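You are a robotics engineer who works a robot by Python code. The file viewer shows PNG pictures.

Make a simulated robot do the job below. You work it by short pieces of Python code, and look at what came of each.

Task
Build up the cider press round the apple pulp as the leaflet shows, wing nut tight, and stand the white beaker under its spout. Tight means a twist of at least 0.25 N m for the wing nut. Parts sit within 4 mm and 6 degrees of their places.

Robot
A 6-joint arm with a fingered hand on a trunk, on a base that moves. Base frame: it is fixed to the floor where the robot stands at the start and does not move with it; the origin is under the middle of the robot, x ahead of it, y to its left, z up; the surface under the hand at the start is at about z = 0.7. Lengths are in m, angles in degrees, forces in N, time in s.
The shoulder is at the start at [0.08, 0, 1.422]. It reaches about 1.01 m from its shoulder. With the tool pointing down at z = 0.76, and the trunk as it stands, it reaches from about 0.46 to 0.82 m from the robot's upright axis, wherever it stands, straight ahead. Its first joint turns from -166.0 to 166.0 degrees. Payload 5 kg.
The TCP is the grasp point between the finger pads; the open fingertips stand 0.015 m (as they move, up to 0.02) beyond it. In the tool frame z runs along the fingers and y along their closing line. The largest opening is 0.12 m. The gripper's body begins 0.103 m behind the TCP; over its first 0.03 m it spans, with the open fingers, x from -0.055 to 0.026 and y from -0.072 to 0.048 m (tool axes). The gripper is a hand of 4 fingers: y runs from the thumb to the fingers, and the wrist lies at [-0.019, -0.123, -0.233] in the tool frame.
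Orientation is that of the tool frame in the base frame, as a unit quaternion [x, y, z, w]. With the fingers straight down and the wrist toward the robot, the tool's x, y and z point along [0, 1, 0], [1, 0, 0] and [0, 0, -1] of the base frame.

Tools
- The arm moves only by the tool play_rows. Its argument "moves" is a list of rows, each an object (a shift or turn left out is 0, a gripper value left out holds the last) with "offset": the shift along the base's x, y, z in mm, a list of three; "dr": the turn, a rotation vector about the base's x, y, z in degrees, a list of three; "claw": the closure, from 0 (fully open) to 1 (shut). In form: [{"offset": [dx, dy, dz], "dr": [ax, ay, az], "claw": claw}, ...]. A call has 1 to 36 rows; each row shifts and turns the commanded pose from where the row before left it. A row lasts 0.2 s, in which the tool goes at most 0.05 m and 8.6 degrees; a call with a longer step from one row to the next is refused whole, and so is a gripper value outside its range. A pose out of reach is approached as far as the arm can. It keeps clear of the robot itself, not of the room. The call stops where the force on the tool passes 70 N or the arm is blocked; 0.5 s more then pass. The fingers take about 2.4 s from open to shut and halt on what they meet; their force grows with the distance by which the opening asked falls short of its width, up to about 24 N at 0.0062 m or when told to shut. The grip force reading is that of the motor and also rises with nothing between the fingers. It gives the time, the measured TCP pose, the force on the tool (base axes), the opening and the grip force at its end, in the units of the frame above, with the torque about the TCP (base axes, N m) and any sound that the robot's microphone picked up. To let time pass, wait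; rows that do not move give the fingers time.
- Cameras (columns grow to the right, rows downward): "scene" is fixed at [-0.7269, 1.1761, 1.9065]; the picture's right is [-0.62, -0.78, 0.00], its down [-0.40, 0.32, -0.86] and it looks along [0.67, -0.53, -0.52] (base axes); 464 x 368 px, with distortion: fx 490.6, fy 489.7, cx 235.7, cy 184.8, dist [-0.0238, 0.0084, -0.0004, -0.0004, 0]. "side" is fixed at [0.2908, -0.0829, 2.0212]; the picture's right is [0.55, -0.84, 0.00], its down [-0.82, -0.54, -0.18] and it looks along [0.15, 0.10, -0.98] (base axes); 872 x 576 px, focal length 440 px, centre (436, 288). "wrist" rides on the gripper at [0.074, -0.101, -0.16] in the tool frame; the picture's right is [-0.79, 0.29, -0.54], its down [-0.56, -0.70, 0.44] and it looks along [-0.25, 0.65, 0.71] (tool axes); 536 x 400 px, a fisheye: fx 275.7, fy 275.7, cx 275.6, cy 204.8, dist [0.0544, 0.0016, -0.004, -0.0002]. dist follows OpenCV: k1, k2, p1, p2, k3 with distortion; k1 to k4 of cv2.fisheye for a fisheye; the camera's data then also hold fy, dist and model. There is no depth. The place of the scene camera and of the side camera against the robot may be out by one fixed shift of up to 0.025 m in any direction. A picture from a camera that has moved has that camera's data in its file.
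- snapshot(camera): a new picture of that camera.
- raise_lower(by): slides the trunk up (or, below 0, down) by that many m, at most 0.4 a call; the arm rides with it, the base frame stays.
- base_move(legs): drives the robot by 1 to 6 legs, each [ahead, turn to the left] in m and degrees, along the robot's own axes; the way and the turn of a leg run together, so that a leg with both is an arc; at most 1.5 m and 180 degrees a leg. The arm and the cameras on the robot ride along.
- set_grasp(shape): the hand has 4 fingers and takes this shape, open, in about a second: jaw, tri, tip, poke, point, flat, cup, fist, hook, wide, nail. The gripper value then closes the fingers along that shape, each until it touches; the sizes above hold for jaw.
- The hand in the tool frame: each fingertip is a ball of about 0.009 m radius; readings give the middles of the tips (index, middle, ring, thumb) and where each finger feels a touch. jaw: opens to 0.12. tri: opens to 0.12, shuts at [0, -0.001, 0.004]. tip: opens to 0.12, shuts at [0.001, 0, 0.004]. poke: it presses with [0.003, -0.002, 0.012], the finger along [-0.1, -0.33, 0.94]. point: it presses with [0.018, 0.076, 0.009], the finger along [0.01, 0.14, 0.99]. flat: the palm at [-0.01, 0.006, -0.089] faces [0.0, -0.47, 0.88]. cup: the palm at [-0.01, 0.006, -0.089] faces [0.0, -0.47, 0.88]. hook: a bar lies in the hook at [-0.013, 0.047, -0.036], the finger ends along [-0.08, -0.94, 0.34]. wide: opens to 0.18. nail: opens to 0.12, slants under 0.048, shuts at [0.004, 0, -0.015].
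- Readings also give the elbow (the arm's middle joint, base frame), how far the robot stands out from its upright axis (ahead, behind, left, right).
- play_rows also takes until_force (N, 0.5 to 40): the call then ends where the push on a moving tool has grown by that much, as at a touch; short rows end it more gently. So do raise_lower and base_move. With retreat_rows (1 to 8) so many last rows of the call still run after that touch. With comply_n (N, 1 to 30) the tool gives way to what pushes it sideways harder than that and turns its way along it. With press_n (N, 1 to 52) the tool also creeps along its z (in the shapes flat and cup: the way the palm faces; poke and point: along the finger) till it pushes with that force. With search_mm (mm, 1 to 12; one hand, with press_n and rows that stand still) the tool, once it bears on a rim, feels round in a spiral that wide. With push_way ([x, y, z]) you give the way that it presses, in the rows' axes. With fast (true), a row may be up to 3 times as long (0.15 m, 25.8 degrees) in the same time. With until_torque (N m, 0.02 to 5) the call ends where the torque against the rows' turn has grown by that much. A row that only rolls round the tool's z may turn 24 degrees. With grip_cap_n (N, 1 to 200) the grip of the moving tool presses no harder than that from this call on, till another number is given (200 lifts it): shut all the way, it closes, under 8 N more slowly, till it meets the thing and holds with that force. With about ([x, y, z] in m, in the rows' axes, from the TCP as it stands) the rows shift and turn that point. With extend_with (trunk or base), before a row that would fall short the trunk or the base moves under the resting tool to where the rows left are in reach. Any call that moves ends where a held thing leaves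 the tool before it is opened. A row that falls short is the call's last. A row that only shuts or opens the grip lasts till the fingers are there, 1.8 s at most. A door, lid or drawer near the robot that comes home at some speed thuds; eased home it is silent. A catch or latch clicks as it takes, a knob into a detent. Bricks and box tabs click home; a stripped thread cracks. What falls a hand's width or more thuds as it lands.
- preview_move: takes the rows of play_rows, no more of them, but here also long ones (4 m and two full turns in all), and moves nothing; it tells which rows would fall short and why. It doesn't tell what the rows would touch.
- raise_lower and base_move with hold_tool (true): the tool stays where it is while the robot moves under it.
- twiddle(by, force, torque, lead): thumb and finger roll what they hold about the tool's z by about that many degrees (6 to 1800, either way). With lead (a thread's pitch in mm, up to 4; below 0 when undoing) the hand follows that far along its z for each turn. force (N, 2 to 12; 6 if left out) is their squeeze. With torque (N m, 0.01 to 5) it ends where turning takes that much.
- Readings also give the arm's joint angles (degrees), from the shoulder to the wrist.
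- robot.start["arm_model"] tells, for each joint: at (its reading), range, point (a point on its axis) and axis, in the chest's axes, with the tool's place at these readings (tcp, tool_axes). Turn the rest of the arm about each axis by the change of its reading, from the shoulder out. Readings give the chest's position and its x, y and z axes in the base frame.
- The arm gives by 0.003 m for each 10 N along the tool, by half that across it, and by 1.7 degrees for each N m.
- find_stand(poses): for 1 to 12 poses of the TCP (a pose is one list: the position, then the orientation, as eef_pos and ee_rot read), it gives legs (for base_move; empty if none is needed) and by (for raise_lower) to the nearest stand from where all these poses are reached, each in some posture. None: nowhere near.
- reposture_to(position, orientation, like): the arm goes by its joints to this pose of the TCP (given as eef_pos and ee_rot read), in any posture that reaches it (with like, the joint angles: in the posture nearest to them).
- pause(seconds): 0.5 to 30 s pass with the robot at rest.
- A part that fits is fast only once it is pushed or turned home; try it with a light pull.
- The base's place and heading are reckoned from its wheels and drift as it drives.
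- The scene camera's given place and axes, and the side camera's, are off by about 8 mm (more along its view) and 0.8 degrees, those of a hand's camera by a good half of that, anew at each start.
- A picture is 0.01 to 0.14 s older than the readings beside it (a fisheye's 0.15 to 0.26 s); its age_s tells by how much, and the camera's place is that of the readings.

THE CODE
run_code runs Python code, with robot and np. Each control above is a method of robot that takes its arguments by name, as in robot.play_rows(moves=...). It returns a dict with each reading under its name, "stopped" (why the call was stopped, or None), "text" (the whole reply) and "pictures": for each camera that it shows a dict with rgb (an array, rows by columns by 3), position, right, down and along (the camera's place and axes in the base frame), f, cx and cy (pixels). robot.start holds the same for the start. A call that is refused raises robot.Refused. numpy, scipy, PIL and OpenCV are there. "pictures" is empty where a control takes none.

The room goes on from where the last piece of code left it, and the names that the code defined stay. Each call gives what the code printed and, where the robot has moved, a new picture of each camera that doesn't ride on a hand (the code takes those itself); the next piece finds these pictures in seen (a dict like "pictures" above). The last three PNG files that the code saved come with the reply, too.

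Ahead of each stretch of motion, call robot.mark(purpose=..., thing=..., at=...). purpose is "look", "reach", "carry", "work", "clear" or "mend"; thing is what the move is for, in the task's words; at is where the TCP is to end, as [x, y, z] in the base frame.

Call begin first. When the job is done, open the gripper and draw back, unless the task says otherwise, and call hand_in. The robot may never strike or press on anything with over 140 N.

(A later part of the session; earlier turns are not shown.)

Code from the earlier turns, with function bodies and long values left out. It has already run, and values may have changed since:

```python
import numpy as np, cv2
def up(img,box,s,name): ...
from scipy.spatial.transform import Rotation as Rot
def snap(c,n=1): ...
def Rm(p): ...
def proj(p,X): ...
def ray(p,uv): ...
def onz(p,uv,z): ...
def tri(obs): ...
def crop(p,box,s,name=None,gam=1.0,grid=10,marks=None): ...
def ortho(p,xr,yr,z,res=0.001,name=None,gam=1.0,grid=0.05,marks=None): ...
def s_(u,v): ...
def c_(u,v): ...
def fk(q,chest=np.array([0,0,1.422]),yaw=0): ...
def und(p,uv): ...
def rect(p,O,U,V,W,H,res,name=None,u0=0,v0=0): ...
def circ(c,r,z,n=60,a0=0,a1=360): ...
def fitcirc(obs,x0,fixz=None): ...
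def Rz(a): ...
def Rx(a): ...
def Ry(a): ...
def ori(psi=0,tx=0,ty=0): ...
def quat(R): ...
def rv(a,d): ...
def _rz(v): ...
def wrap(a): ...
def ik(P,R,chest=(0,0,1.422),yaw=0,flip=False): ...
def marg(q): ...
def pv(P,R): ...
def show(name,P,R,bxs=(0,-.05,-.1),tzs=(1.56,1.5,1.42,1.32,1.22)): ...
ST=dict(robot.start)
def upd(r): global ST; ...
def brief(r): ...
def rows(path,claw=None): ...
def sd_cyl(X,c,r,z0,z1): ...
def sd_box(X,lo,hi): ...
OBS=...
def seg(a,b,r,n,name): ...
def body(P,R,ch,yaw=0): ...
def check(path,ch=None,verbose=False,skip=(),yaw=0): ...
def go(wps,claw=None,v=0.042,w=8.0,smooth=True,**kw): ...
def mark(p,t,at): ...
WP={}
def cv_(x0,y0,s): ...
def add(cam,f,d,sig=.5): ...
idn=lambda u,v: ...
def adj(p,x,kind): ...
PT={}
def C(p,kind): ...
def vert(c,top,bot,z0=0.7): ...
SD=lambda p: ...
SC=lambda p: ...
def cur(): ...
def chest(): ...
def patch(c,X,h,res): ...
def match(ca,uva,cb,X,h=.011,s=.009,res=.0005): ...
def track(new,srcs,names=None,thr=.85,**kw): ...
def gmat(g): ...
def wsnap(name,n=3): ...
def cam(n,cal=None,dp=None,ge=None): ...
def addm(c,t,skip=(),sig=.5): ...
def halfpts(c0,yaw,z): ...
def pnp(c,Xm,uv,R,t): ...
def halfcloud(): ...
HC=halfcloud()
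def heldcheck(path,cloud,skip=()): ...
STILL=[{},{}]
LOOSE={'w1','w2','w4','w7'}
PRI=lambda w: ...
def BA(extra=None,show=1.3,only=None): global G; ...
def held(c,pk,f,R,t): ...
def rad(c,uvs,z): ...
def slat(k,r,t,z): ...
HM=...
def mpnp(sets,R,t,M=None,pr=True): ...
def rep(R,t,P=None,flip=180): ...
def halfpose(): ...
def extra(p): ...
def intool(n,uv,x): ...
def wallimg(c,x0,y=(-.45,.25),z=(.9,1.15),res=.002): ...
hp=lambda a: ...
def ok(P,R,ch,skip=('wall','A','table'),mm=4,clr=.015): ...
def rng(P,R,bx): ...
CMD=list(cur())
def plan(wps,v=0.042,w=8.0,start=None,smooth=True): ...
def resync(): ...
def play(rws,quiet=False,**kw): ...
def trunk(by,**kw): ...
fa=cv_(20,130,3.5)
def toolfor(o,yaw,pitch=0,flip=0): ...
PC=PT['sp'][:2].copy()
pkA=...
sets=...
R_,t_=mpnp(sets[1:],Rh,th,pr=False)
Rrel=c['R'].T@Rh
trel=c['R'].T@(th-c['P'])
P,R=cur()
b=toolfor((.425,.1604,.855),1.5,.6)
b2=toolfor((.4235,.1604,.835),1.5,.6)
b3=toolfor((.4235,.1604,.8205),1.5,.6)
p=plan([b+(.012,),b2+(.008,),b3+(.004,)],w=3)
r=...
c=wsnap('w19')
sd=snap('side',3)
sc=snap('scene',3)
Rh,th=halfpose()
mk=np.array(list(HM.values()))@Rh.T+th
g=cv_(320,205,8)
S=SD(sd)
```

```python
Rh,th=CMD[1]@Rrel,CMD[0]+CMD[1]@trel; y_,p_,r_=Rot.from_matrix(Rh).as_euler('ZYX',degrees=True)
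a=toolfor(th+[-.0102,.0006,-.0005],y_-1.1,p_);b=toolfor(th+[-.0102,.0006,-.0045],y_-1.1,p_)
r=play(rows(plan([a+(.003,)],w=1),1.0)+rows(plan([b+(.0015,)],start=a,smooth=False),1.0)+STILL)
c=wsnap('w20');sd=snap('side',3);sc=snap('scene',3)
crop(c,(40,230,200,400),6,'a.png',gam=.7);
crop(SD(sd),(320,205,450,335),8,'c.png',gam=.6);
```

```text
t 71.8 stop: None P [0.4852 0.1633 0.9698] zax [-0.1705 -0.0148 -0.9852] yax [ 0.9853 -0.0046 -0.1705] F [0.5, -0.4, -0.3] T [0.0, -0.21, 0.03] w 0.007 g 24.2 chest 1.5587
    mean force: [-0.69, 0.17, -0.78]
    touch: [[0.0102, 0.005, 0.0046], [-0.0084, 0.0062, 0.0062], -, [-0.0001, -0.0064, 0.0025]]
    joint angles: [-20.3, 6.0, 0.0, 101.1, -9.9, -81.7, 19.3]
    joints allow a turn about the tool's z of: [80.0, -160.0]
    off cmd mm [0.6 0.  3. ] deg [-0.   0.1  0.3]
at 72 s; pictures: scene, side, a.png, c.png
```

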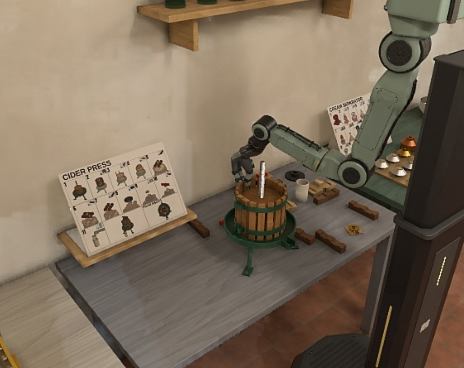

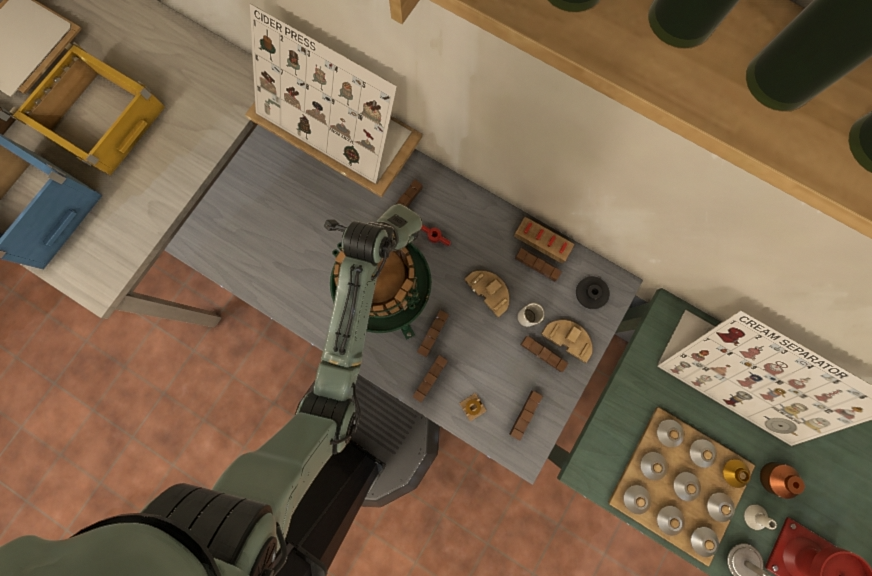

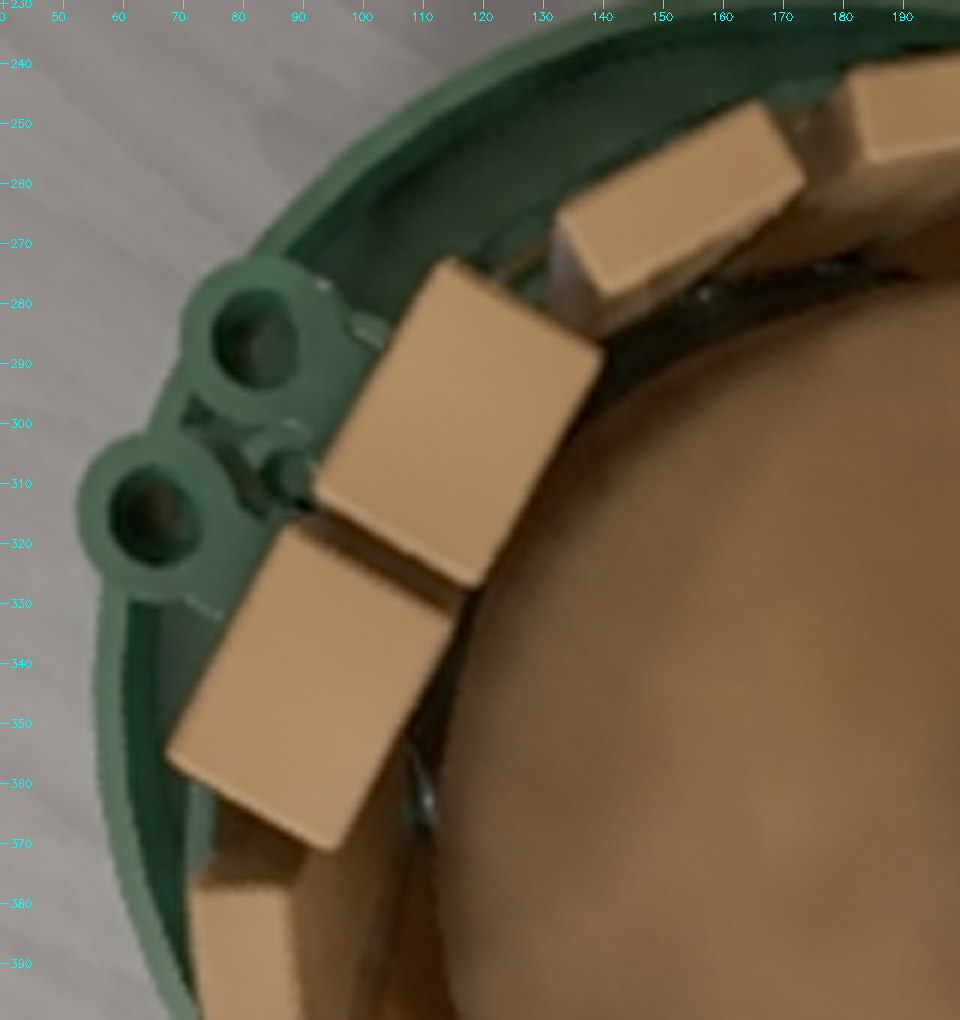

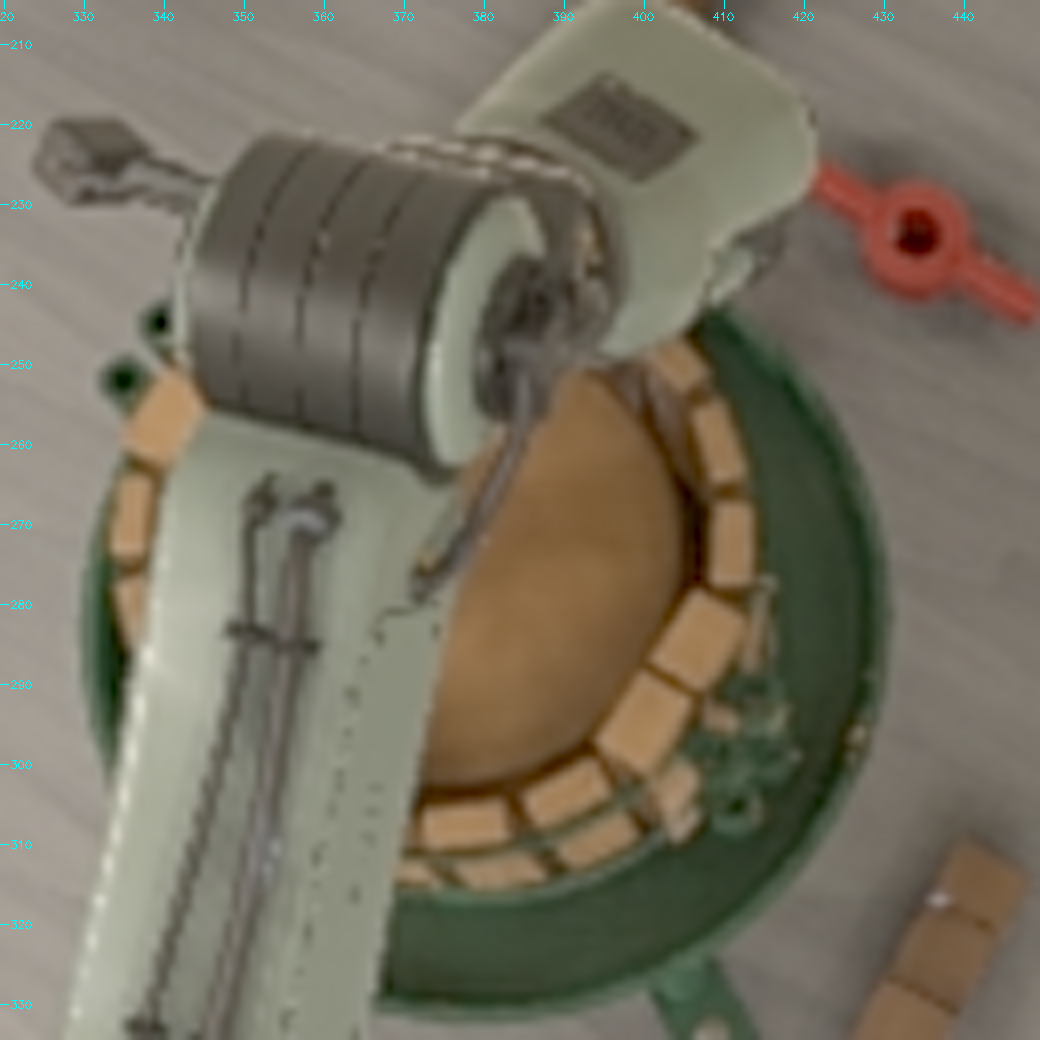

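```python
OBS['basket']=lambda X:sd_cyl(X,PC,.097,.8,.978)
mark('clear','basket half',(.52,.13,1.07))
P,R=CMD
p=plan([(P+[.004,0,.04],R,.02),((.55,.09,1.07),ori(2,0,8))]);check(p)
r=play([{'claw':.72}]+rows(p,.72))
mark('reach','pin',(.782,-.093,.748))
r=upd(robot.set_grasp(shape='tip'));print(r['fingertips'])
p=plan([((.745,-.09,1.125),ori(2,-4,28))]);check(p);check([(p[-1][0]-[0,0,.33],p[-1][1])],chest()-[0,0,.33])
r=play(rows(p,lambda s:.61*min(1,s*1.3)))
sd=snap('side',4);sc=snap('scene',4);sdB,scB=sd,sc
r=trunk(-.33);print(r['fingertips'])
c=wsnap('w21')
crop(c,(0,0,536,400),2.4,'a.png',gam=.7,grid=20,marks=list(PT.values()));
crop(SD(sd),(320,215,440,335),9,'b.png',gam=.6);
```

```text
rows 7 joint margin (np.float64(29.0), 3, array([-19.,   7.,   0., 105.,  -9., -86.,  18.])) elbow (np.float64(0.154), np.float64(0.027), 0) {'spindle': (0.027, 'flange', 0), 'basket': (0.042, 'pip', 0)}
t 75.5 stop: None P [0.5499 0.0887 1.0713] zax [-0.0094  0.1396 -0.9902] yax [ 0.9993  0.0381 -0.0041] F [0.6, 0.7, -0.7] T [-0.02, 0.0, 0.01] w 0.0339 g 0.1 chest 1.5587
    joint angles: [-4.1, 9.6, 0.0, 110.5, 5.3, -83.0, 5.7]
    joints allow a turn about the tool's z of: [80.0, -100.0]
    off cmd mm [-0.1 -1.3  1.3] deg [0.  0.2 0.2]
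[[0.0004, 0.0649, 0.0041], [-0.0112, -0.0051, -0.0504], [-0.0328, -0.0084, -0.0663], [0.0003, -0.0674, 0.0031]]
rows 9 joint margin (np.float64(32.7), 0, array([ -4.,   9.,   0., 110.,   5., -82.,   6.])) elbow (np.float64(0.183), np.float64(0.007), 0) {'wall': (0.035, 'pip', 9)}
rows 0 joint margin (np.float64(43.3), 0, array([ 21.,  42.,   0.,  60.,  39., -72., -16.])) elbow (np.float64(0.362), np.float64(-0.106), 0) {'wall': (0.035, 'pip', 0)}
t 78.9 stop: None P [ 0.7451 -0.0897  1.1266] zax [ 0.0413  0.4719 -0.8807] yax [0.9969 0.0395 0.0679] F [-0.2, 0.0, 0.6] T [-0.01, -0.02, -0.02] w 0.0444 g 0.0 chest 1.5587
    joint angles: [20.3, 42.4, 0.0, 59.1, 38.9, -71.8, -16.4]
    joints allow a turn about the tool's z of: [100.0, -30.0]
    off cmd mm [0.1 0.3 1.6] deg [0.  0.1 0.3]
t 83.5 stop: None P [ 0.746  -0.0891  0.7972] zax [ 0.0475  0.4719 -0.8804] yax [0.9967 0.0354 0.0727] F [0.1, 1.0, 0.3] T [-0.01, -0.01, -0.03] w 0.0441 g 0.1 chest 1.229
    joint angles: [20.3, 42.3, 0.0, 59.3, 38.8, -71.7, -16.3]
    off cmd mm [1.  0.9 2.2]
[[-0.0006, 0.032, 0.0049], [-0.0123, -0.006, -0.0552], [-0.0328, -0.0084, -0.0663], [0.0003, -0.0339, 0.0047]]
at 83 s; pictures: scene, side, a.png, b.png
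```

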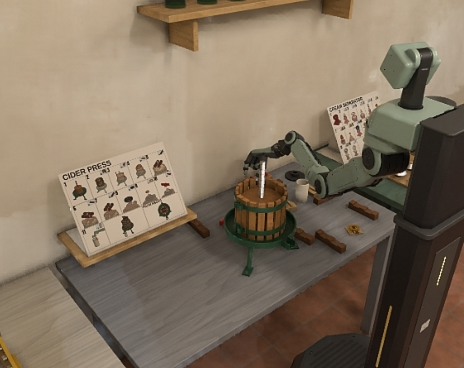

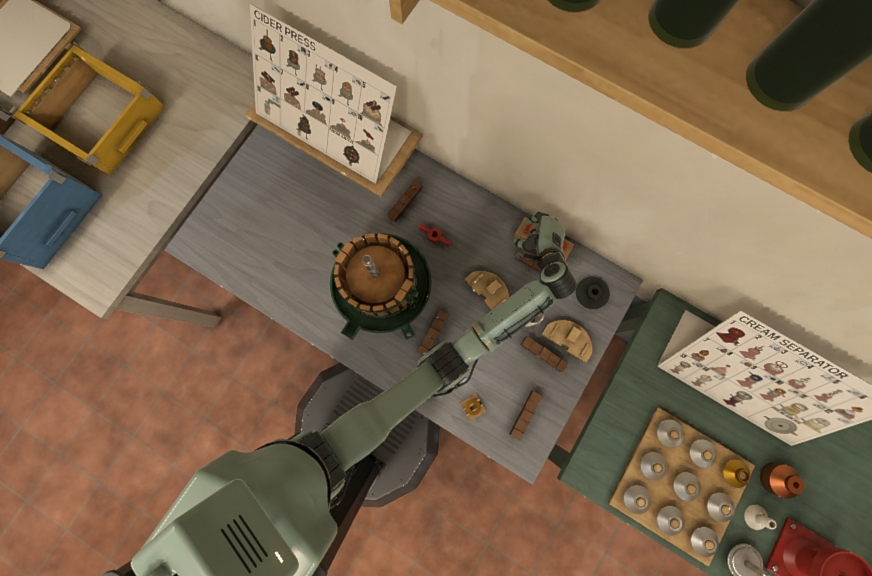

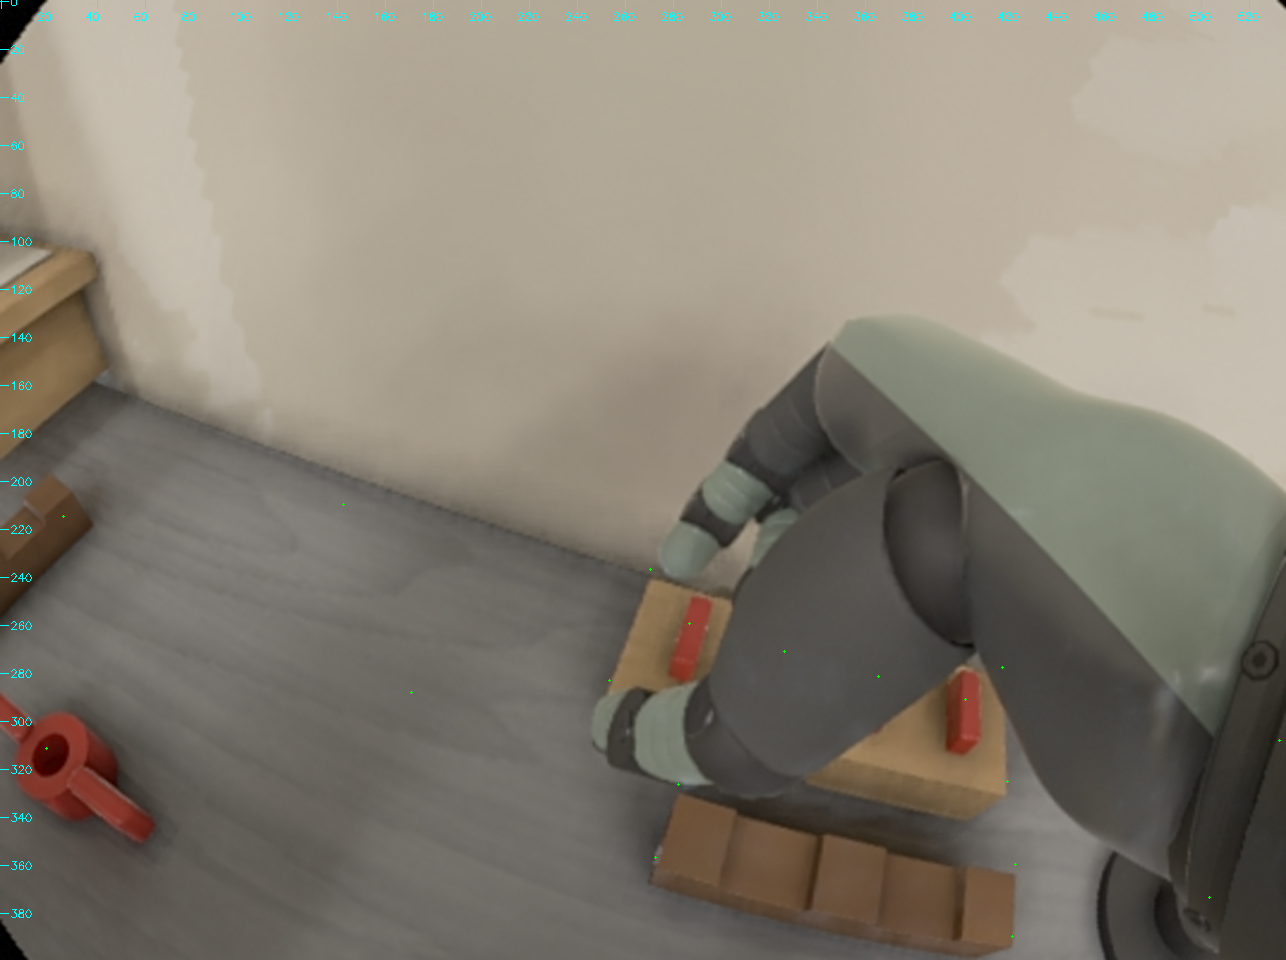

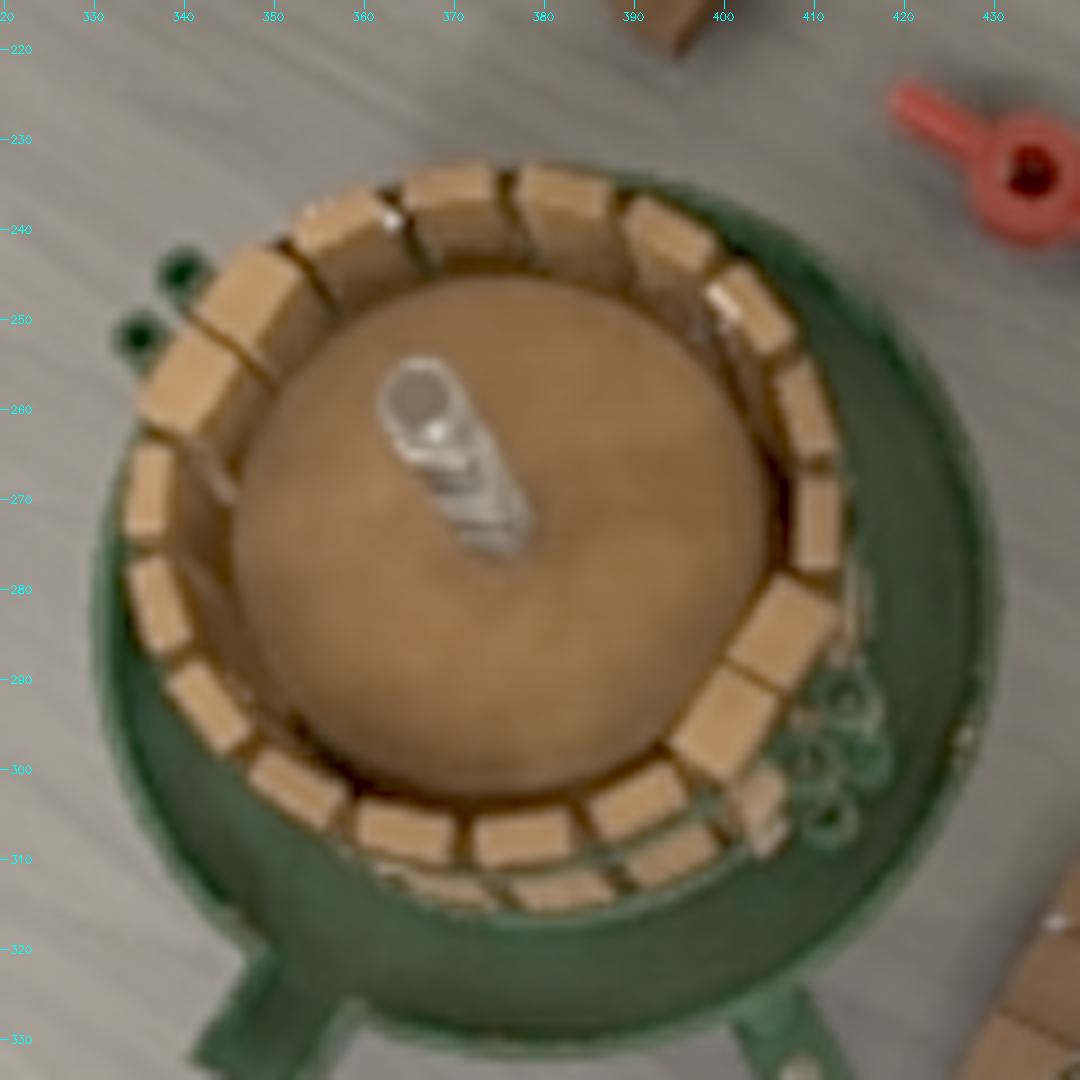

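```python
Rp=ori(2,-4,28)
p=plan([((.772,-.0925,.776),Rp,.014)]);check(p)
r=play(rows(p,.61)+STILL);print(r['fingertips'])
c=wsnap('w22')
tp=np.array(r['fingertips'])@c['R'].T+c['P'];print(tp)
crop(c,(0,0,536,400),2.4,'a.png',gam=.7,grid=20,marks=list(PT.values()));
crop(c,(230,205,350,325),10,'b.png',gam=.8,marks=tp);
```

```text
rows 5 joint margin (np.float64(43.0), 5, array([ 20.,  48.,   0.,  45.,  41., -65., -22.])) elbow (np.float64(0.363), np.float64(-0.106), 0) {'wall': (0.008, 'pip', 5)}
t 84.9 stop: None P [ 0.7742 -0.093   0.7767] zax [ 0.0475  0.4719 -0.8804] yax [0.9967 0.0354 0.0727] F [0.6, -0.2, 0.8] T [0.0, -0.01, 0.03] w 0.0441 g 0.2 chest 1.2291
    mean force: [0.41, -0.01, 0.0]
    joint angles: [19.8, 48.2, 0.0, 44.6, 40.8, -64.7, -22.0]
    joints allow a turn about the tool's z of: [80.0, -10.0]
    off cmd mm [ 2.2 -0.5  0.7] deg [ 0.  -0.2  0. ]
[[-0.0006, 0.032, 0.0049], [-0.0123, -0.006, -0.0552], [-0.0328, -0.0084, -0.0663], [0.0003, -0.0339, 0.0047]]
[[ 0.8064 -0.0901  0.7743]
 [ 0.7666 -0.1301  0.8191]
 [ 0.7651 -0.1535  0.8191]
 [ 0.7406 -0.0917  0.7704]]
at 85 s; pictures: scene, side, a.png, b.png
```

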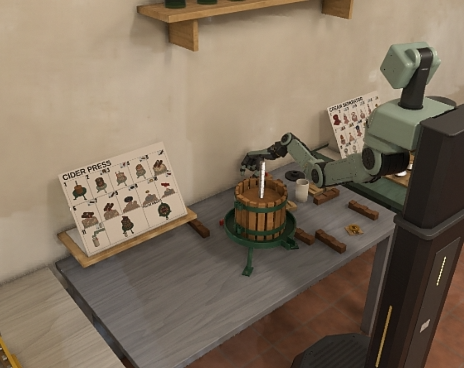

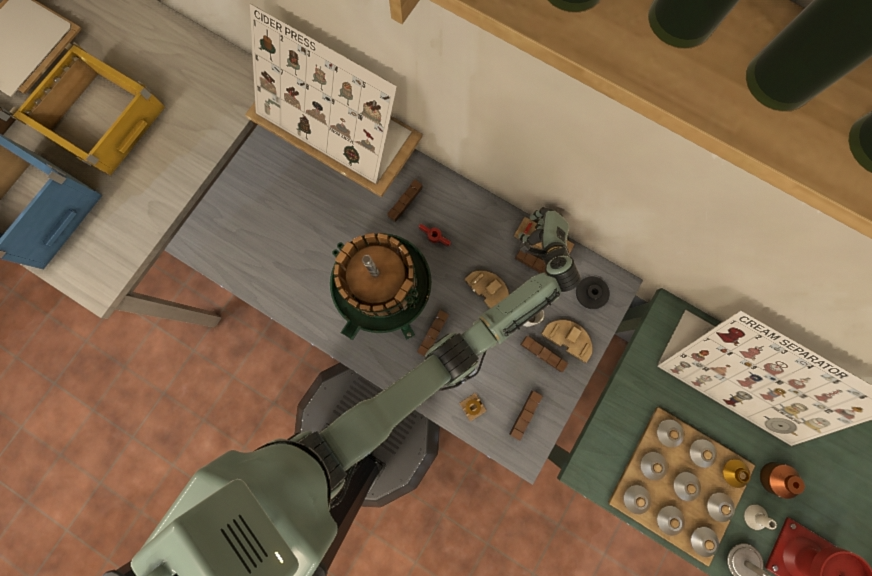

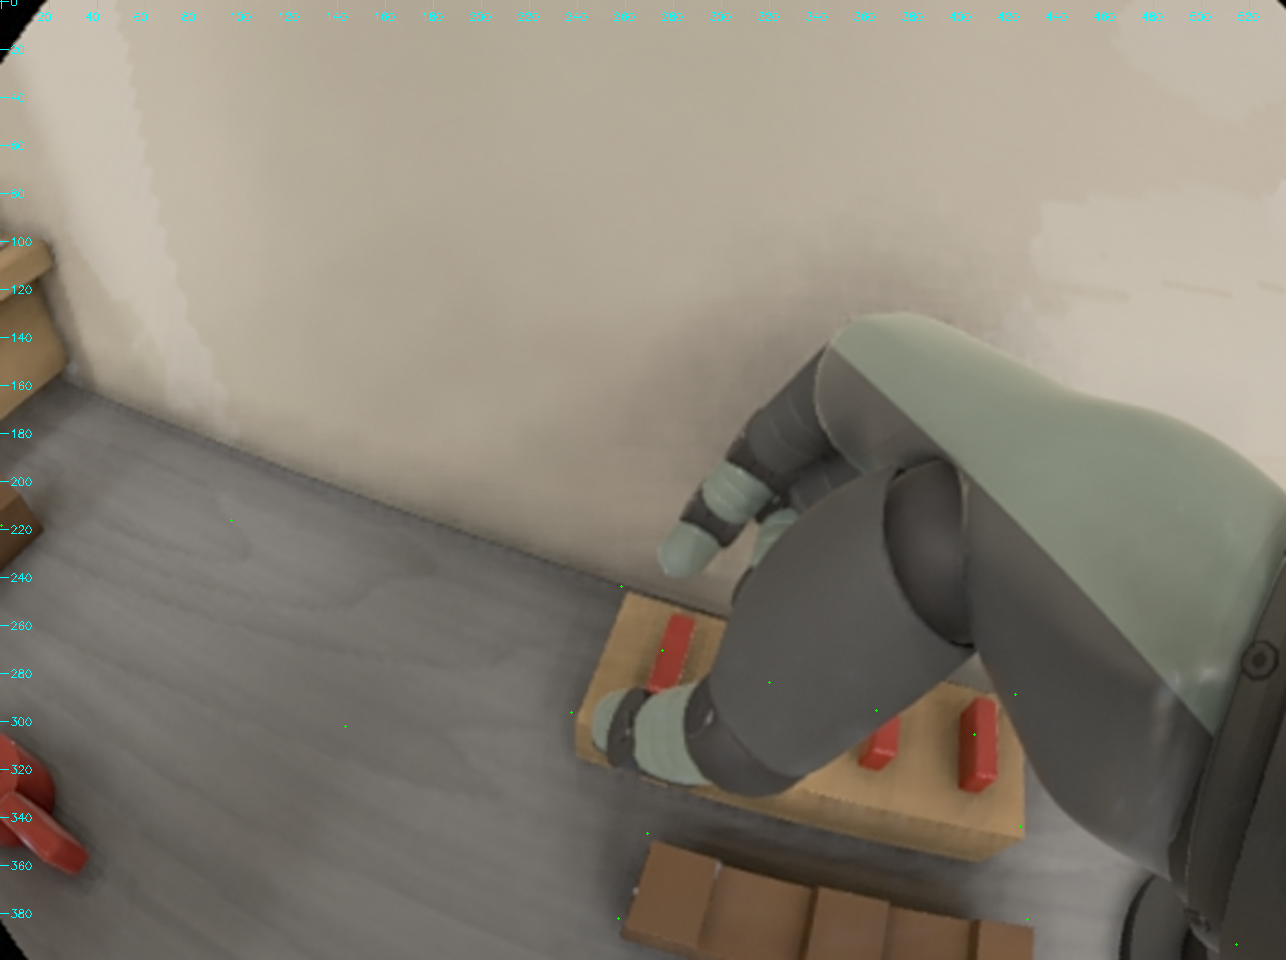

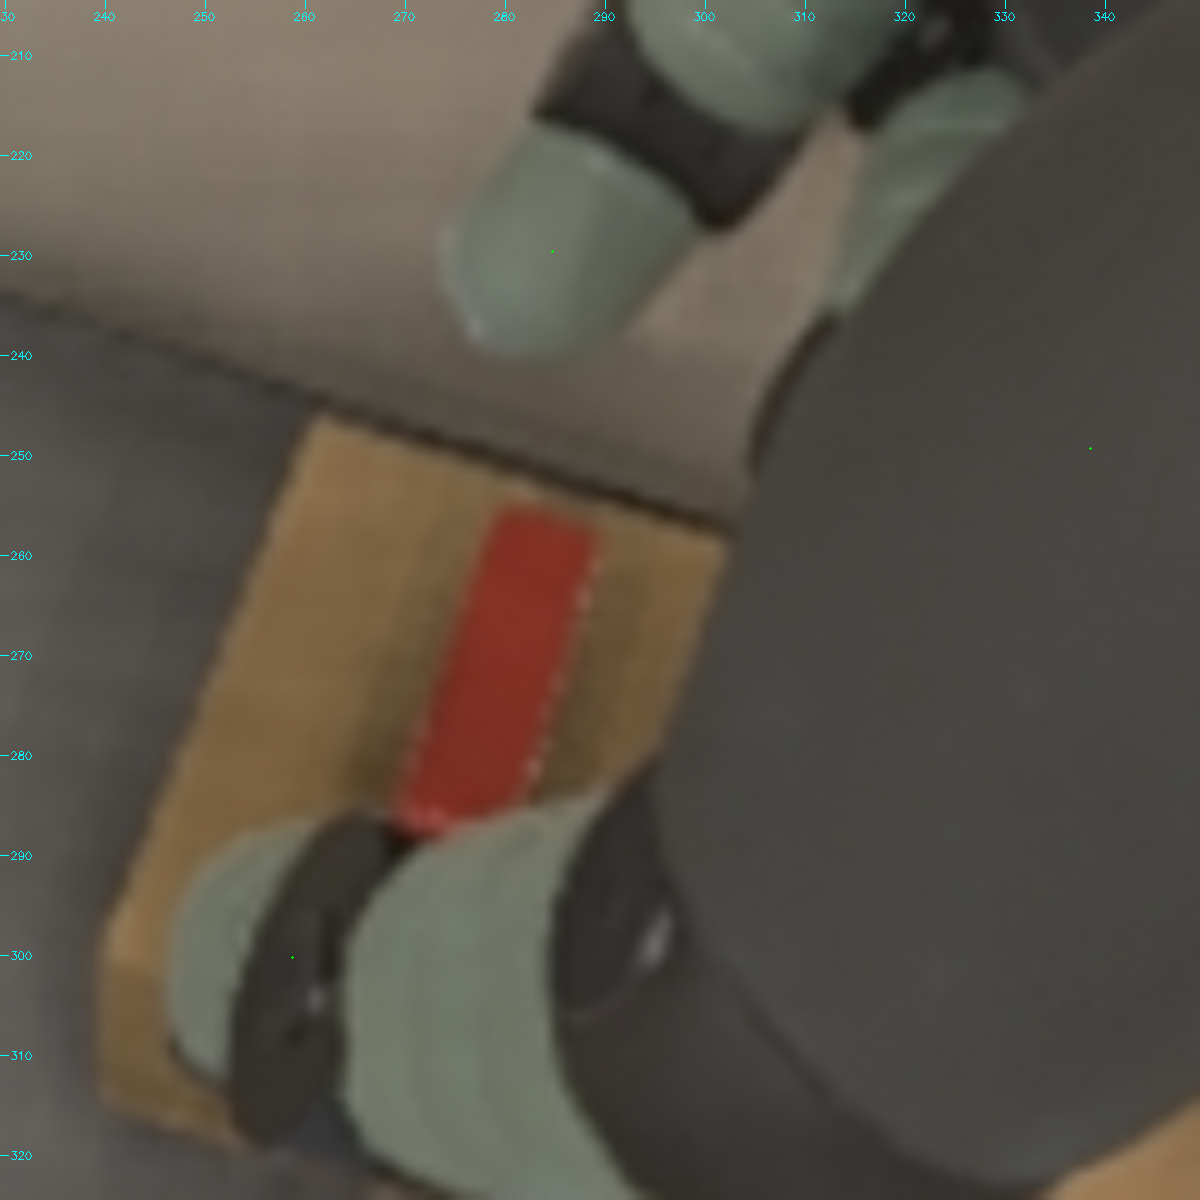

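```python
crop(cam('w21'),(240,225,440,400),6.5,'a.png',gam=.7)
crop(cam('w22'),(230,230,440,400),6.5,'b.png',gam=.7);
```

```text
at 85 s; pictures: a.png, b.png
```

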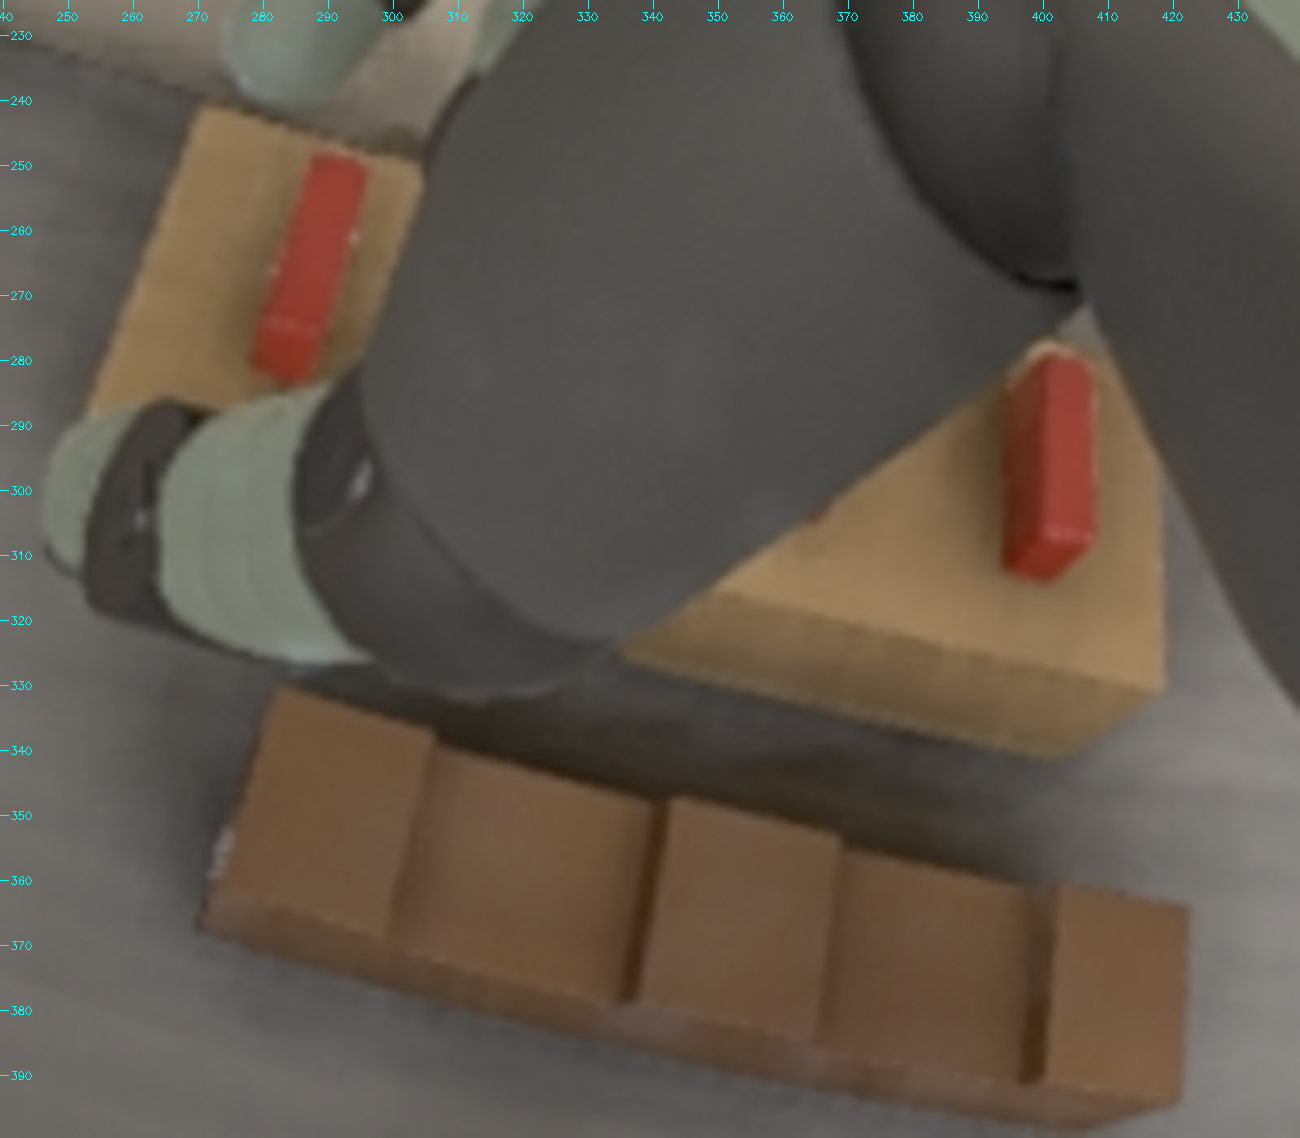

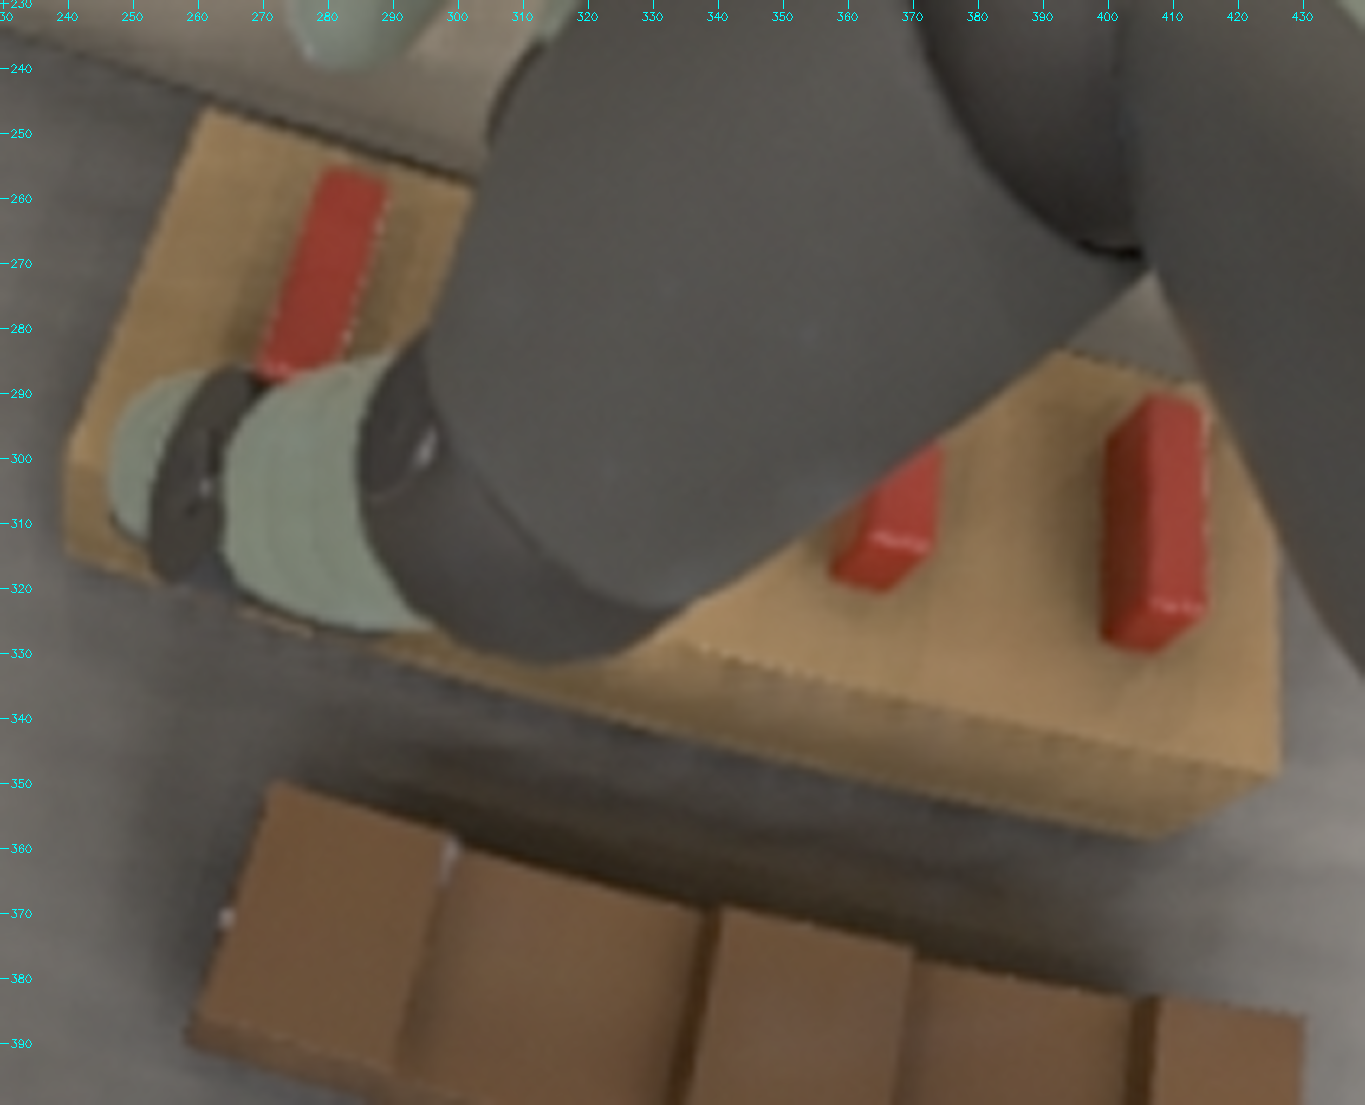

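```python
fa=cv_(240,225,6.5);fb=cv_(230,230,6.5)
add('w21',fa,dict(rFL=(203,103),rNR=(1166,689),rNRb=(1056,759),kFL=(281,686),kFR=(1190,904),kNR=(1183,1102),kNL=(215,890),p1f=(341,155),p1n=(293,327),p4f=(1065,356),p4n=(1068,533),p4nb=(1025,574)),.5)
add('w21',cv_(0,0,2.4),dict(nut=(51,755)),.8)
add('w22',fb,dict(rFL=(207,105),rNL=(66,460),rNR=(1282,774),rNRb=(1155,839),kFL=(273,778),kFR=(1307,1016),kNL=(196,1018),p1f=(356,170),p1n=(298,372),p4f=(1174,396),p4n=(1178,607),p4nb=(1129,648),p3n=(902,541)),.5)
add('w1',cv_(155,175,12),dict(p1f=(268,333),p1n=(347,520),p4f=(868,130),p4n=(940,272),p2f=(486,258),p2n=(562,425),p3f=(682,190),p3n=(760,350)),.6)
add('w2',cv_(0,230,7),dict(p1n=(153,841),p2n=(130,596),p3n=(122,358),p4n=(130,128)),.6)
LOOSE.add('w21')
extra2=extra
def extra(p):
    z=np.array([p[n][2] for n in('p1f','p1n','p2n','p3n','p4f','p4n')]);zr=np.array([p[n][2] for n in('rFL','rFR','rNL','rNR')])
    return extra2(p)+list((z-z.mean())/.0004)+list((zr-zr.mean())/.0004)+list((p['rNR']-p['rNRb'])[:2]/.0004)+[(p['rNRb'][2]-p['tc'][2])/.001]+list((p['p4n']-p['p4nb'])[:2]/.0005)
BA(extra)
for n in ('p1f','p1n','p2n','p3n','p4f','p4n','p4nb','rFL','rNL','rNR','rNRb','kFL','sp','BUL','BUR'): print(n,PT[n])
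c=cam('w22');print(c['P'],cur()[0],CMD[0],np.array(ST['fingertips'])@c['R'].T+c['P'])
```

```text
scene rms 0.32   []
side rms 0.32   [('kNR', [1.5, -0.3])]
w0 rms 0.49 [ 0.1 -0.3 -0.1] [-0.02  0.07 -0.08] [('t0t', [1.7, -1.3])]
w1 rms 0.50 [-0.1  0.7  0.3] [-0.01  0.02  0.18] [('p1f', [-1.7, -0.1])]
w12 rms 0.26 [ 0.2 -0.4 -0. ] [-0.01 -0.04 -0.05] []
w13 rms 0.39 [-0.5 -0.5 -0.4] [ 0.02  0.06 -0.06] []
w18 rms 0.16 [-0.4 -0.5  0. ] [-0.02  0.02  0.02] []
w2 rms 0.30 [1.9 0.1 0.3] [-0.04 -0.14  0.07] []
w21 rms 0.36 [ 1.4 -0.2  1.6] [ 0.01 -0.04 -0.01] []
w22 rms 0.36 [ 0.5  1.1 -0.2] [ 0.03 -0.01  0.04] []
w3 rms 0.45 [-0.3 -0.3  0.5] [-0.05  0.03  0.01] []
w4 rms 0.37 [1.  0.4 0.1] [ 0.14 -0.31  0.34] []
w7 rms 0.52 [ 0.4  0.5 -1. ] [ 0.14 -0.23 -0.95] []
w8 rms 0.38 [-0.2 -0.1  0.1] [-0.02 -0.02  0.04] []
w9 rms 0.59 [-0.   0.5  0.2] [ 0.01 -0.    0.05] [('b2R', [0.2, 1.3])]
wrist [-0.8 -1.1 -3.6] [0.13 0.59 0.37] +- [0.7 0.8 1.1] [0.09 0.07 0.15]
side [ -2.8  -1.1 -13.8] [-0.34 -0.06  0.38] +- [3.4 2.9 2.5] [0.12 0.15 0.17]
scene [-9.1  5.9 -2.8] [-0.58  0.11  0.25] +- [6.2 5.4 5.4] [0.14 0.17 0.18]
epoch 1 [1.8 1.4] -0.19
epoch 2 [-1.8  4.6] -0.3
epoch 3 [-1.2  3.5] -0.2
p1f [ 0.8005 -0.0935  0.7477]
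p1n [ 0.7685 -0.0954  0.7474]
p2n [ 0.7695 -0.1349  0.7474]
p3n [ 0.7722 -0.1757  0.7473]
p4f [ 0.8062 -0.214   0.7473]
p4n [ 0.7739 -0.2155  0.7472]
p4nb [ 0.7719 -0.2142  0.7371]
rFL [ 0.8123 -0.0682  0.7345]
rNL [ 0.7532 -0.0709  0.7343]
rNR [ 0.7605 -0.2403  0.7345]
rNRb [ 0.7607 -0.2402  0.699 ]
kFL [ 0.7234 -0.11    0.7303]
sp [0.3952 0.1596 1.096 ]
BUL [0.3835 0.2685 0.9653]
BUR [0.3876 0.0523 0.9654]
[ 0.7754 -0.0909  0.7765] [ 0.7748 -0.0922  0.7767] [ 0.772  -0.0925  0.776 ] [[ 0.8075 -0.0879  0.7741]
 [ 0.7678 -0.1281  0.8189]
 [ 0.7663 -0.1514  0.8189]
 [ 0.7417 -0.0897  0.7702]]
at 85 s; pictures: none, as the robot has not moved
```

```python
def onsphere(n,uv,tip,L):
    c=cam(n); d=c['R'].T@ray(c,uv)[0]; o=c['R'].T@(c['position']-c['P']); v=o-np.array(tip); b=v@d; D=b*b-v@v+L*L
    return o+d*(-b-np.sqrt(max(D,0)))
crop(cam('w22'),(265,135,365,245),7,'a.png',gam=.7)
crop(cam('w14'),(255,135,355,260),7,'b.png',gam=.7)
sd=snap('side',4);sc=snap('scene',4)
P,R=cur()
mk=np.array([[.007,y,z] for y in(.04,.05,.06,.07) for z in(-.037,)]+[[0,.032,.005]])@R.T+P
crop(SD(sd),(510,200,580,270),14,'c.png',gam=.7,marks=mk);
for L in(.047,.05,.053):
    print(L,onsphere('w22',(312.5,182),(-.0006,.032,.0049),L),onsphere('w14',(302,182),(.011,.0229,.0044),L),onsphere('w14',(329,197),(-.0105,.0225,.0046),L))
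```

```text
0.047 [ 0.0084  0.0535 -0.0359] [ 0.0144  0.0543 -0.0307] [-0.0104  0.055  -0.0345]
0.05 [ 0.0112  0.0468 -0.0414] [ 0.019   0.0423 -0.041 ] [-0.0104  0.055  -0.0345]
0.053 [ 0.0132  0.042  -0.0453] [ 0.0211  0.0367 -0.0458] [-0.0047  0.0443 -0.0433]
at 85 s; pictures: a.png, b.png, c.png
```

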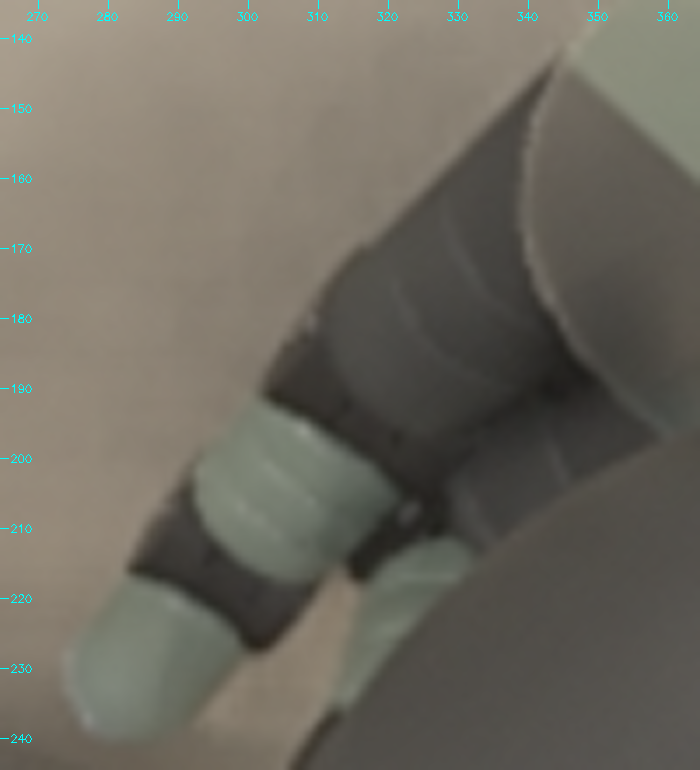

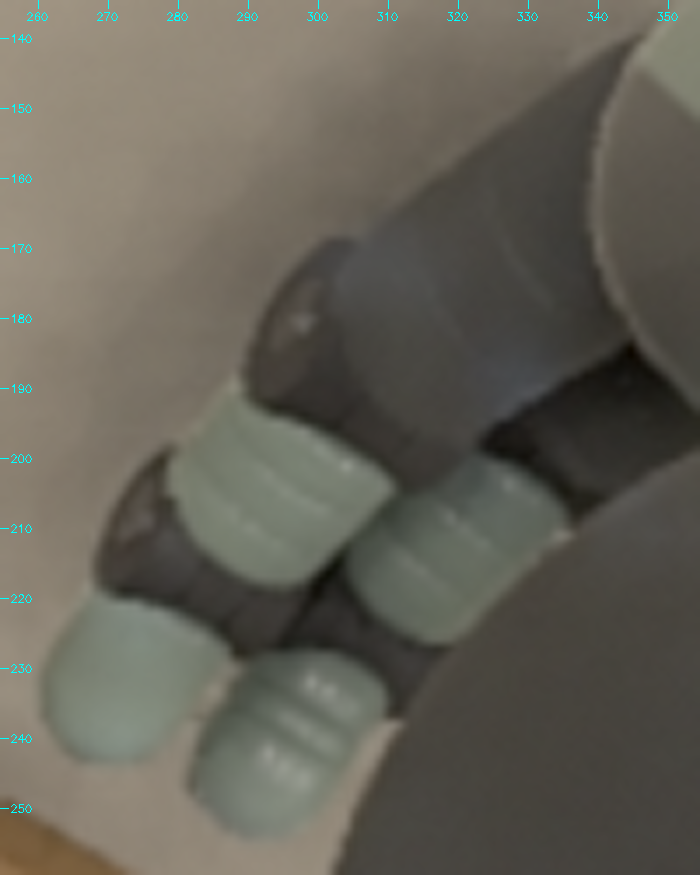

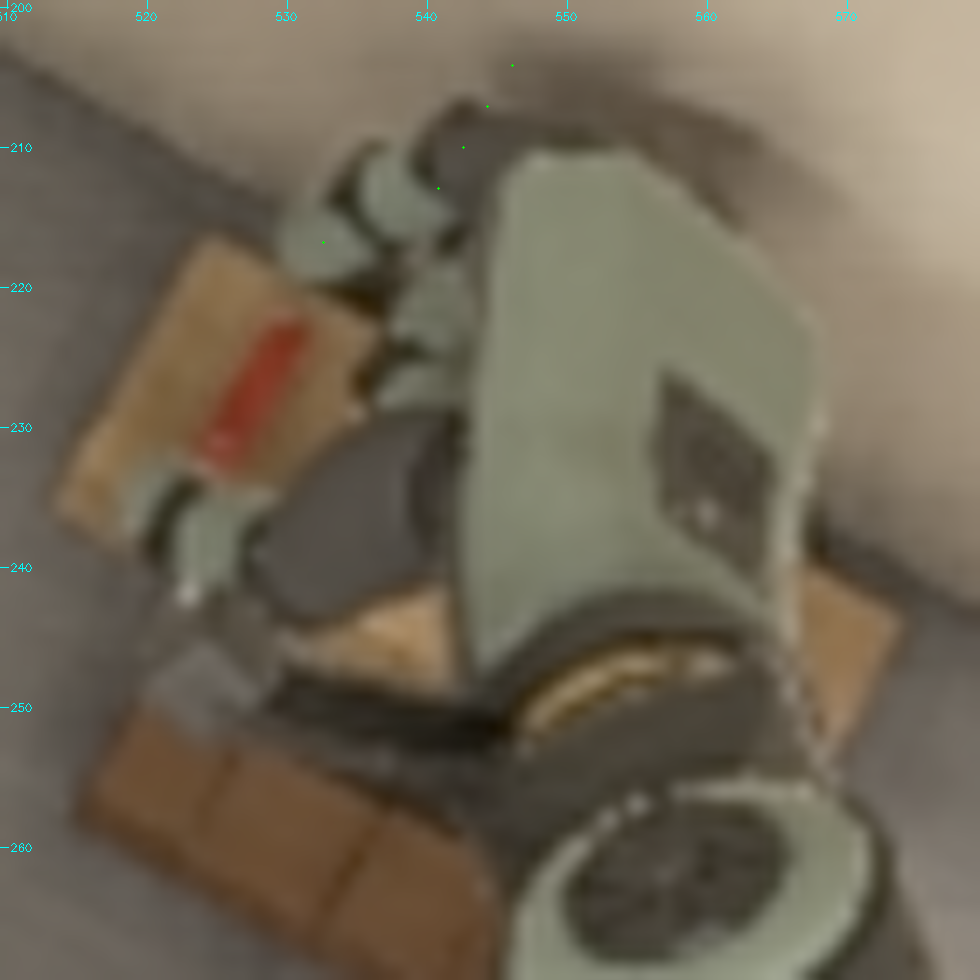

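```python
def aim(c,pt,X,Rt):
    # commanded pose that brings tool point pt to X with orientation Rt, by the true pose of picture c
    D=Rt@c['R'].T; Pt=np.array(X)-Rt@np.array(pt)
    return c['cmd'][0]+(Pt-c['P']),D@c['cmd'][1]
def seen_at(n):
    c=cam(n); c['cmd']=WP[n].get('cmd',tuple(CMD)); return c
_ws=wsnap
def wsnap(name,n=3):
    _ws(name,n); WP[name]['cmd']=(CMD[0].copy(),CMD[1].copy()); return seen_at(name)
c=seen_at('w22')
MID=np.array([0.0002,-0.001,0.0048])
Rp=ori(2.8,-.8,28)
a=aim(c,MID,(.7797,-.0946,.756),Rp);b=aim(c,MID,(.7800,-.0946,.7405),Rp)
p=plan([a+(.006,)],w=2);check(p)
r=play(rows(p,.61),until_force=3)
c=wsnap('w23');tp=np.array(r['fingertips'])@c['R'].T+c['P'];print(tp[[0,3]])
crop(c,(230,205,350,325),9,'b.png',gam=.8,marks=np.vstack([tp,PT['p1f'],PT['p1n'],PT['rFL'],PT['rNL']]));
```

```text
rows 6 joint margin (np.float64(29.5), 6, array([ 20.,  54.,   0.,  31.,  41., -62., -26.])) elbow (np.float64(0.388), np.float64(-0.112), 0) {'wall': (0.001, 'pip', 6)}
t 86.5 stop: None P [ 0.779  -0.0957  0.761 ] zax [-0.0114  0.4691 -0.8831] yax [0.9987 0.0487 0.013 ] F [1.0, -0.5, -0.2] T [0.0, 0.01, 0.06] w 0.0441 g 0.1 chest 1.2291
    joint angles: [19.7, 54.1, 0.0, 31.3, 41.2, -61.6, -25.6]
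    joints allow a turn about the tool's z of: [70.0, 0.0]
    off cmd mm [1.6 2.8 1.3] deg [0.  0.1 0.2]
[[ 0.811  -0.0924  0.7568]
 [ 0.7451 -0.0949  0.7565]]
at 87 s; pictures: scene, side, b.png
```

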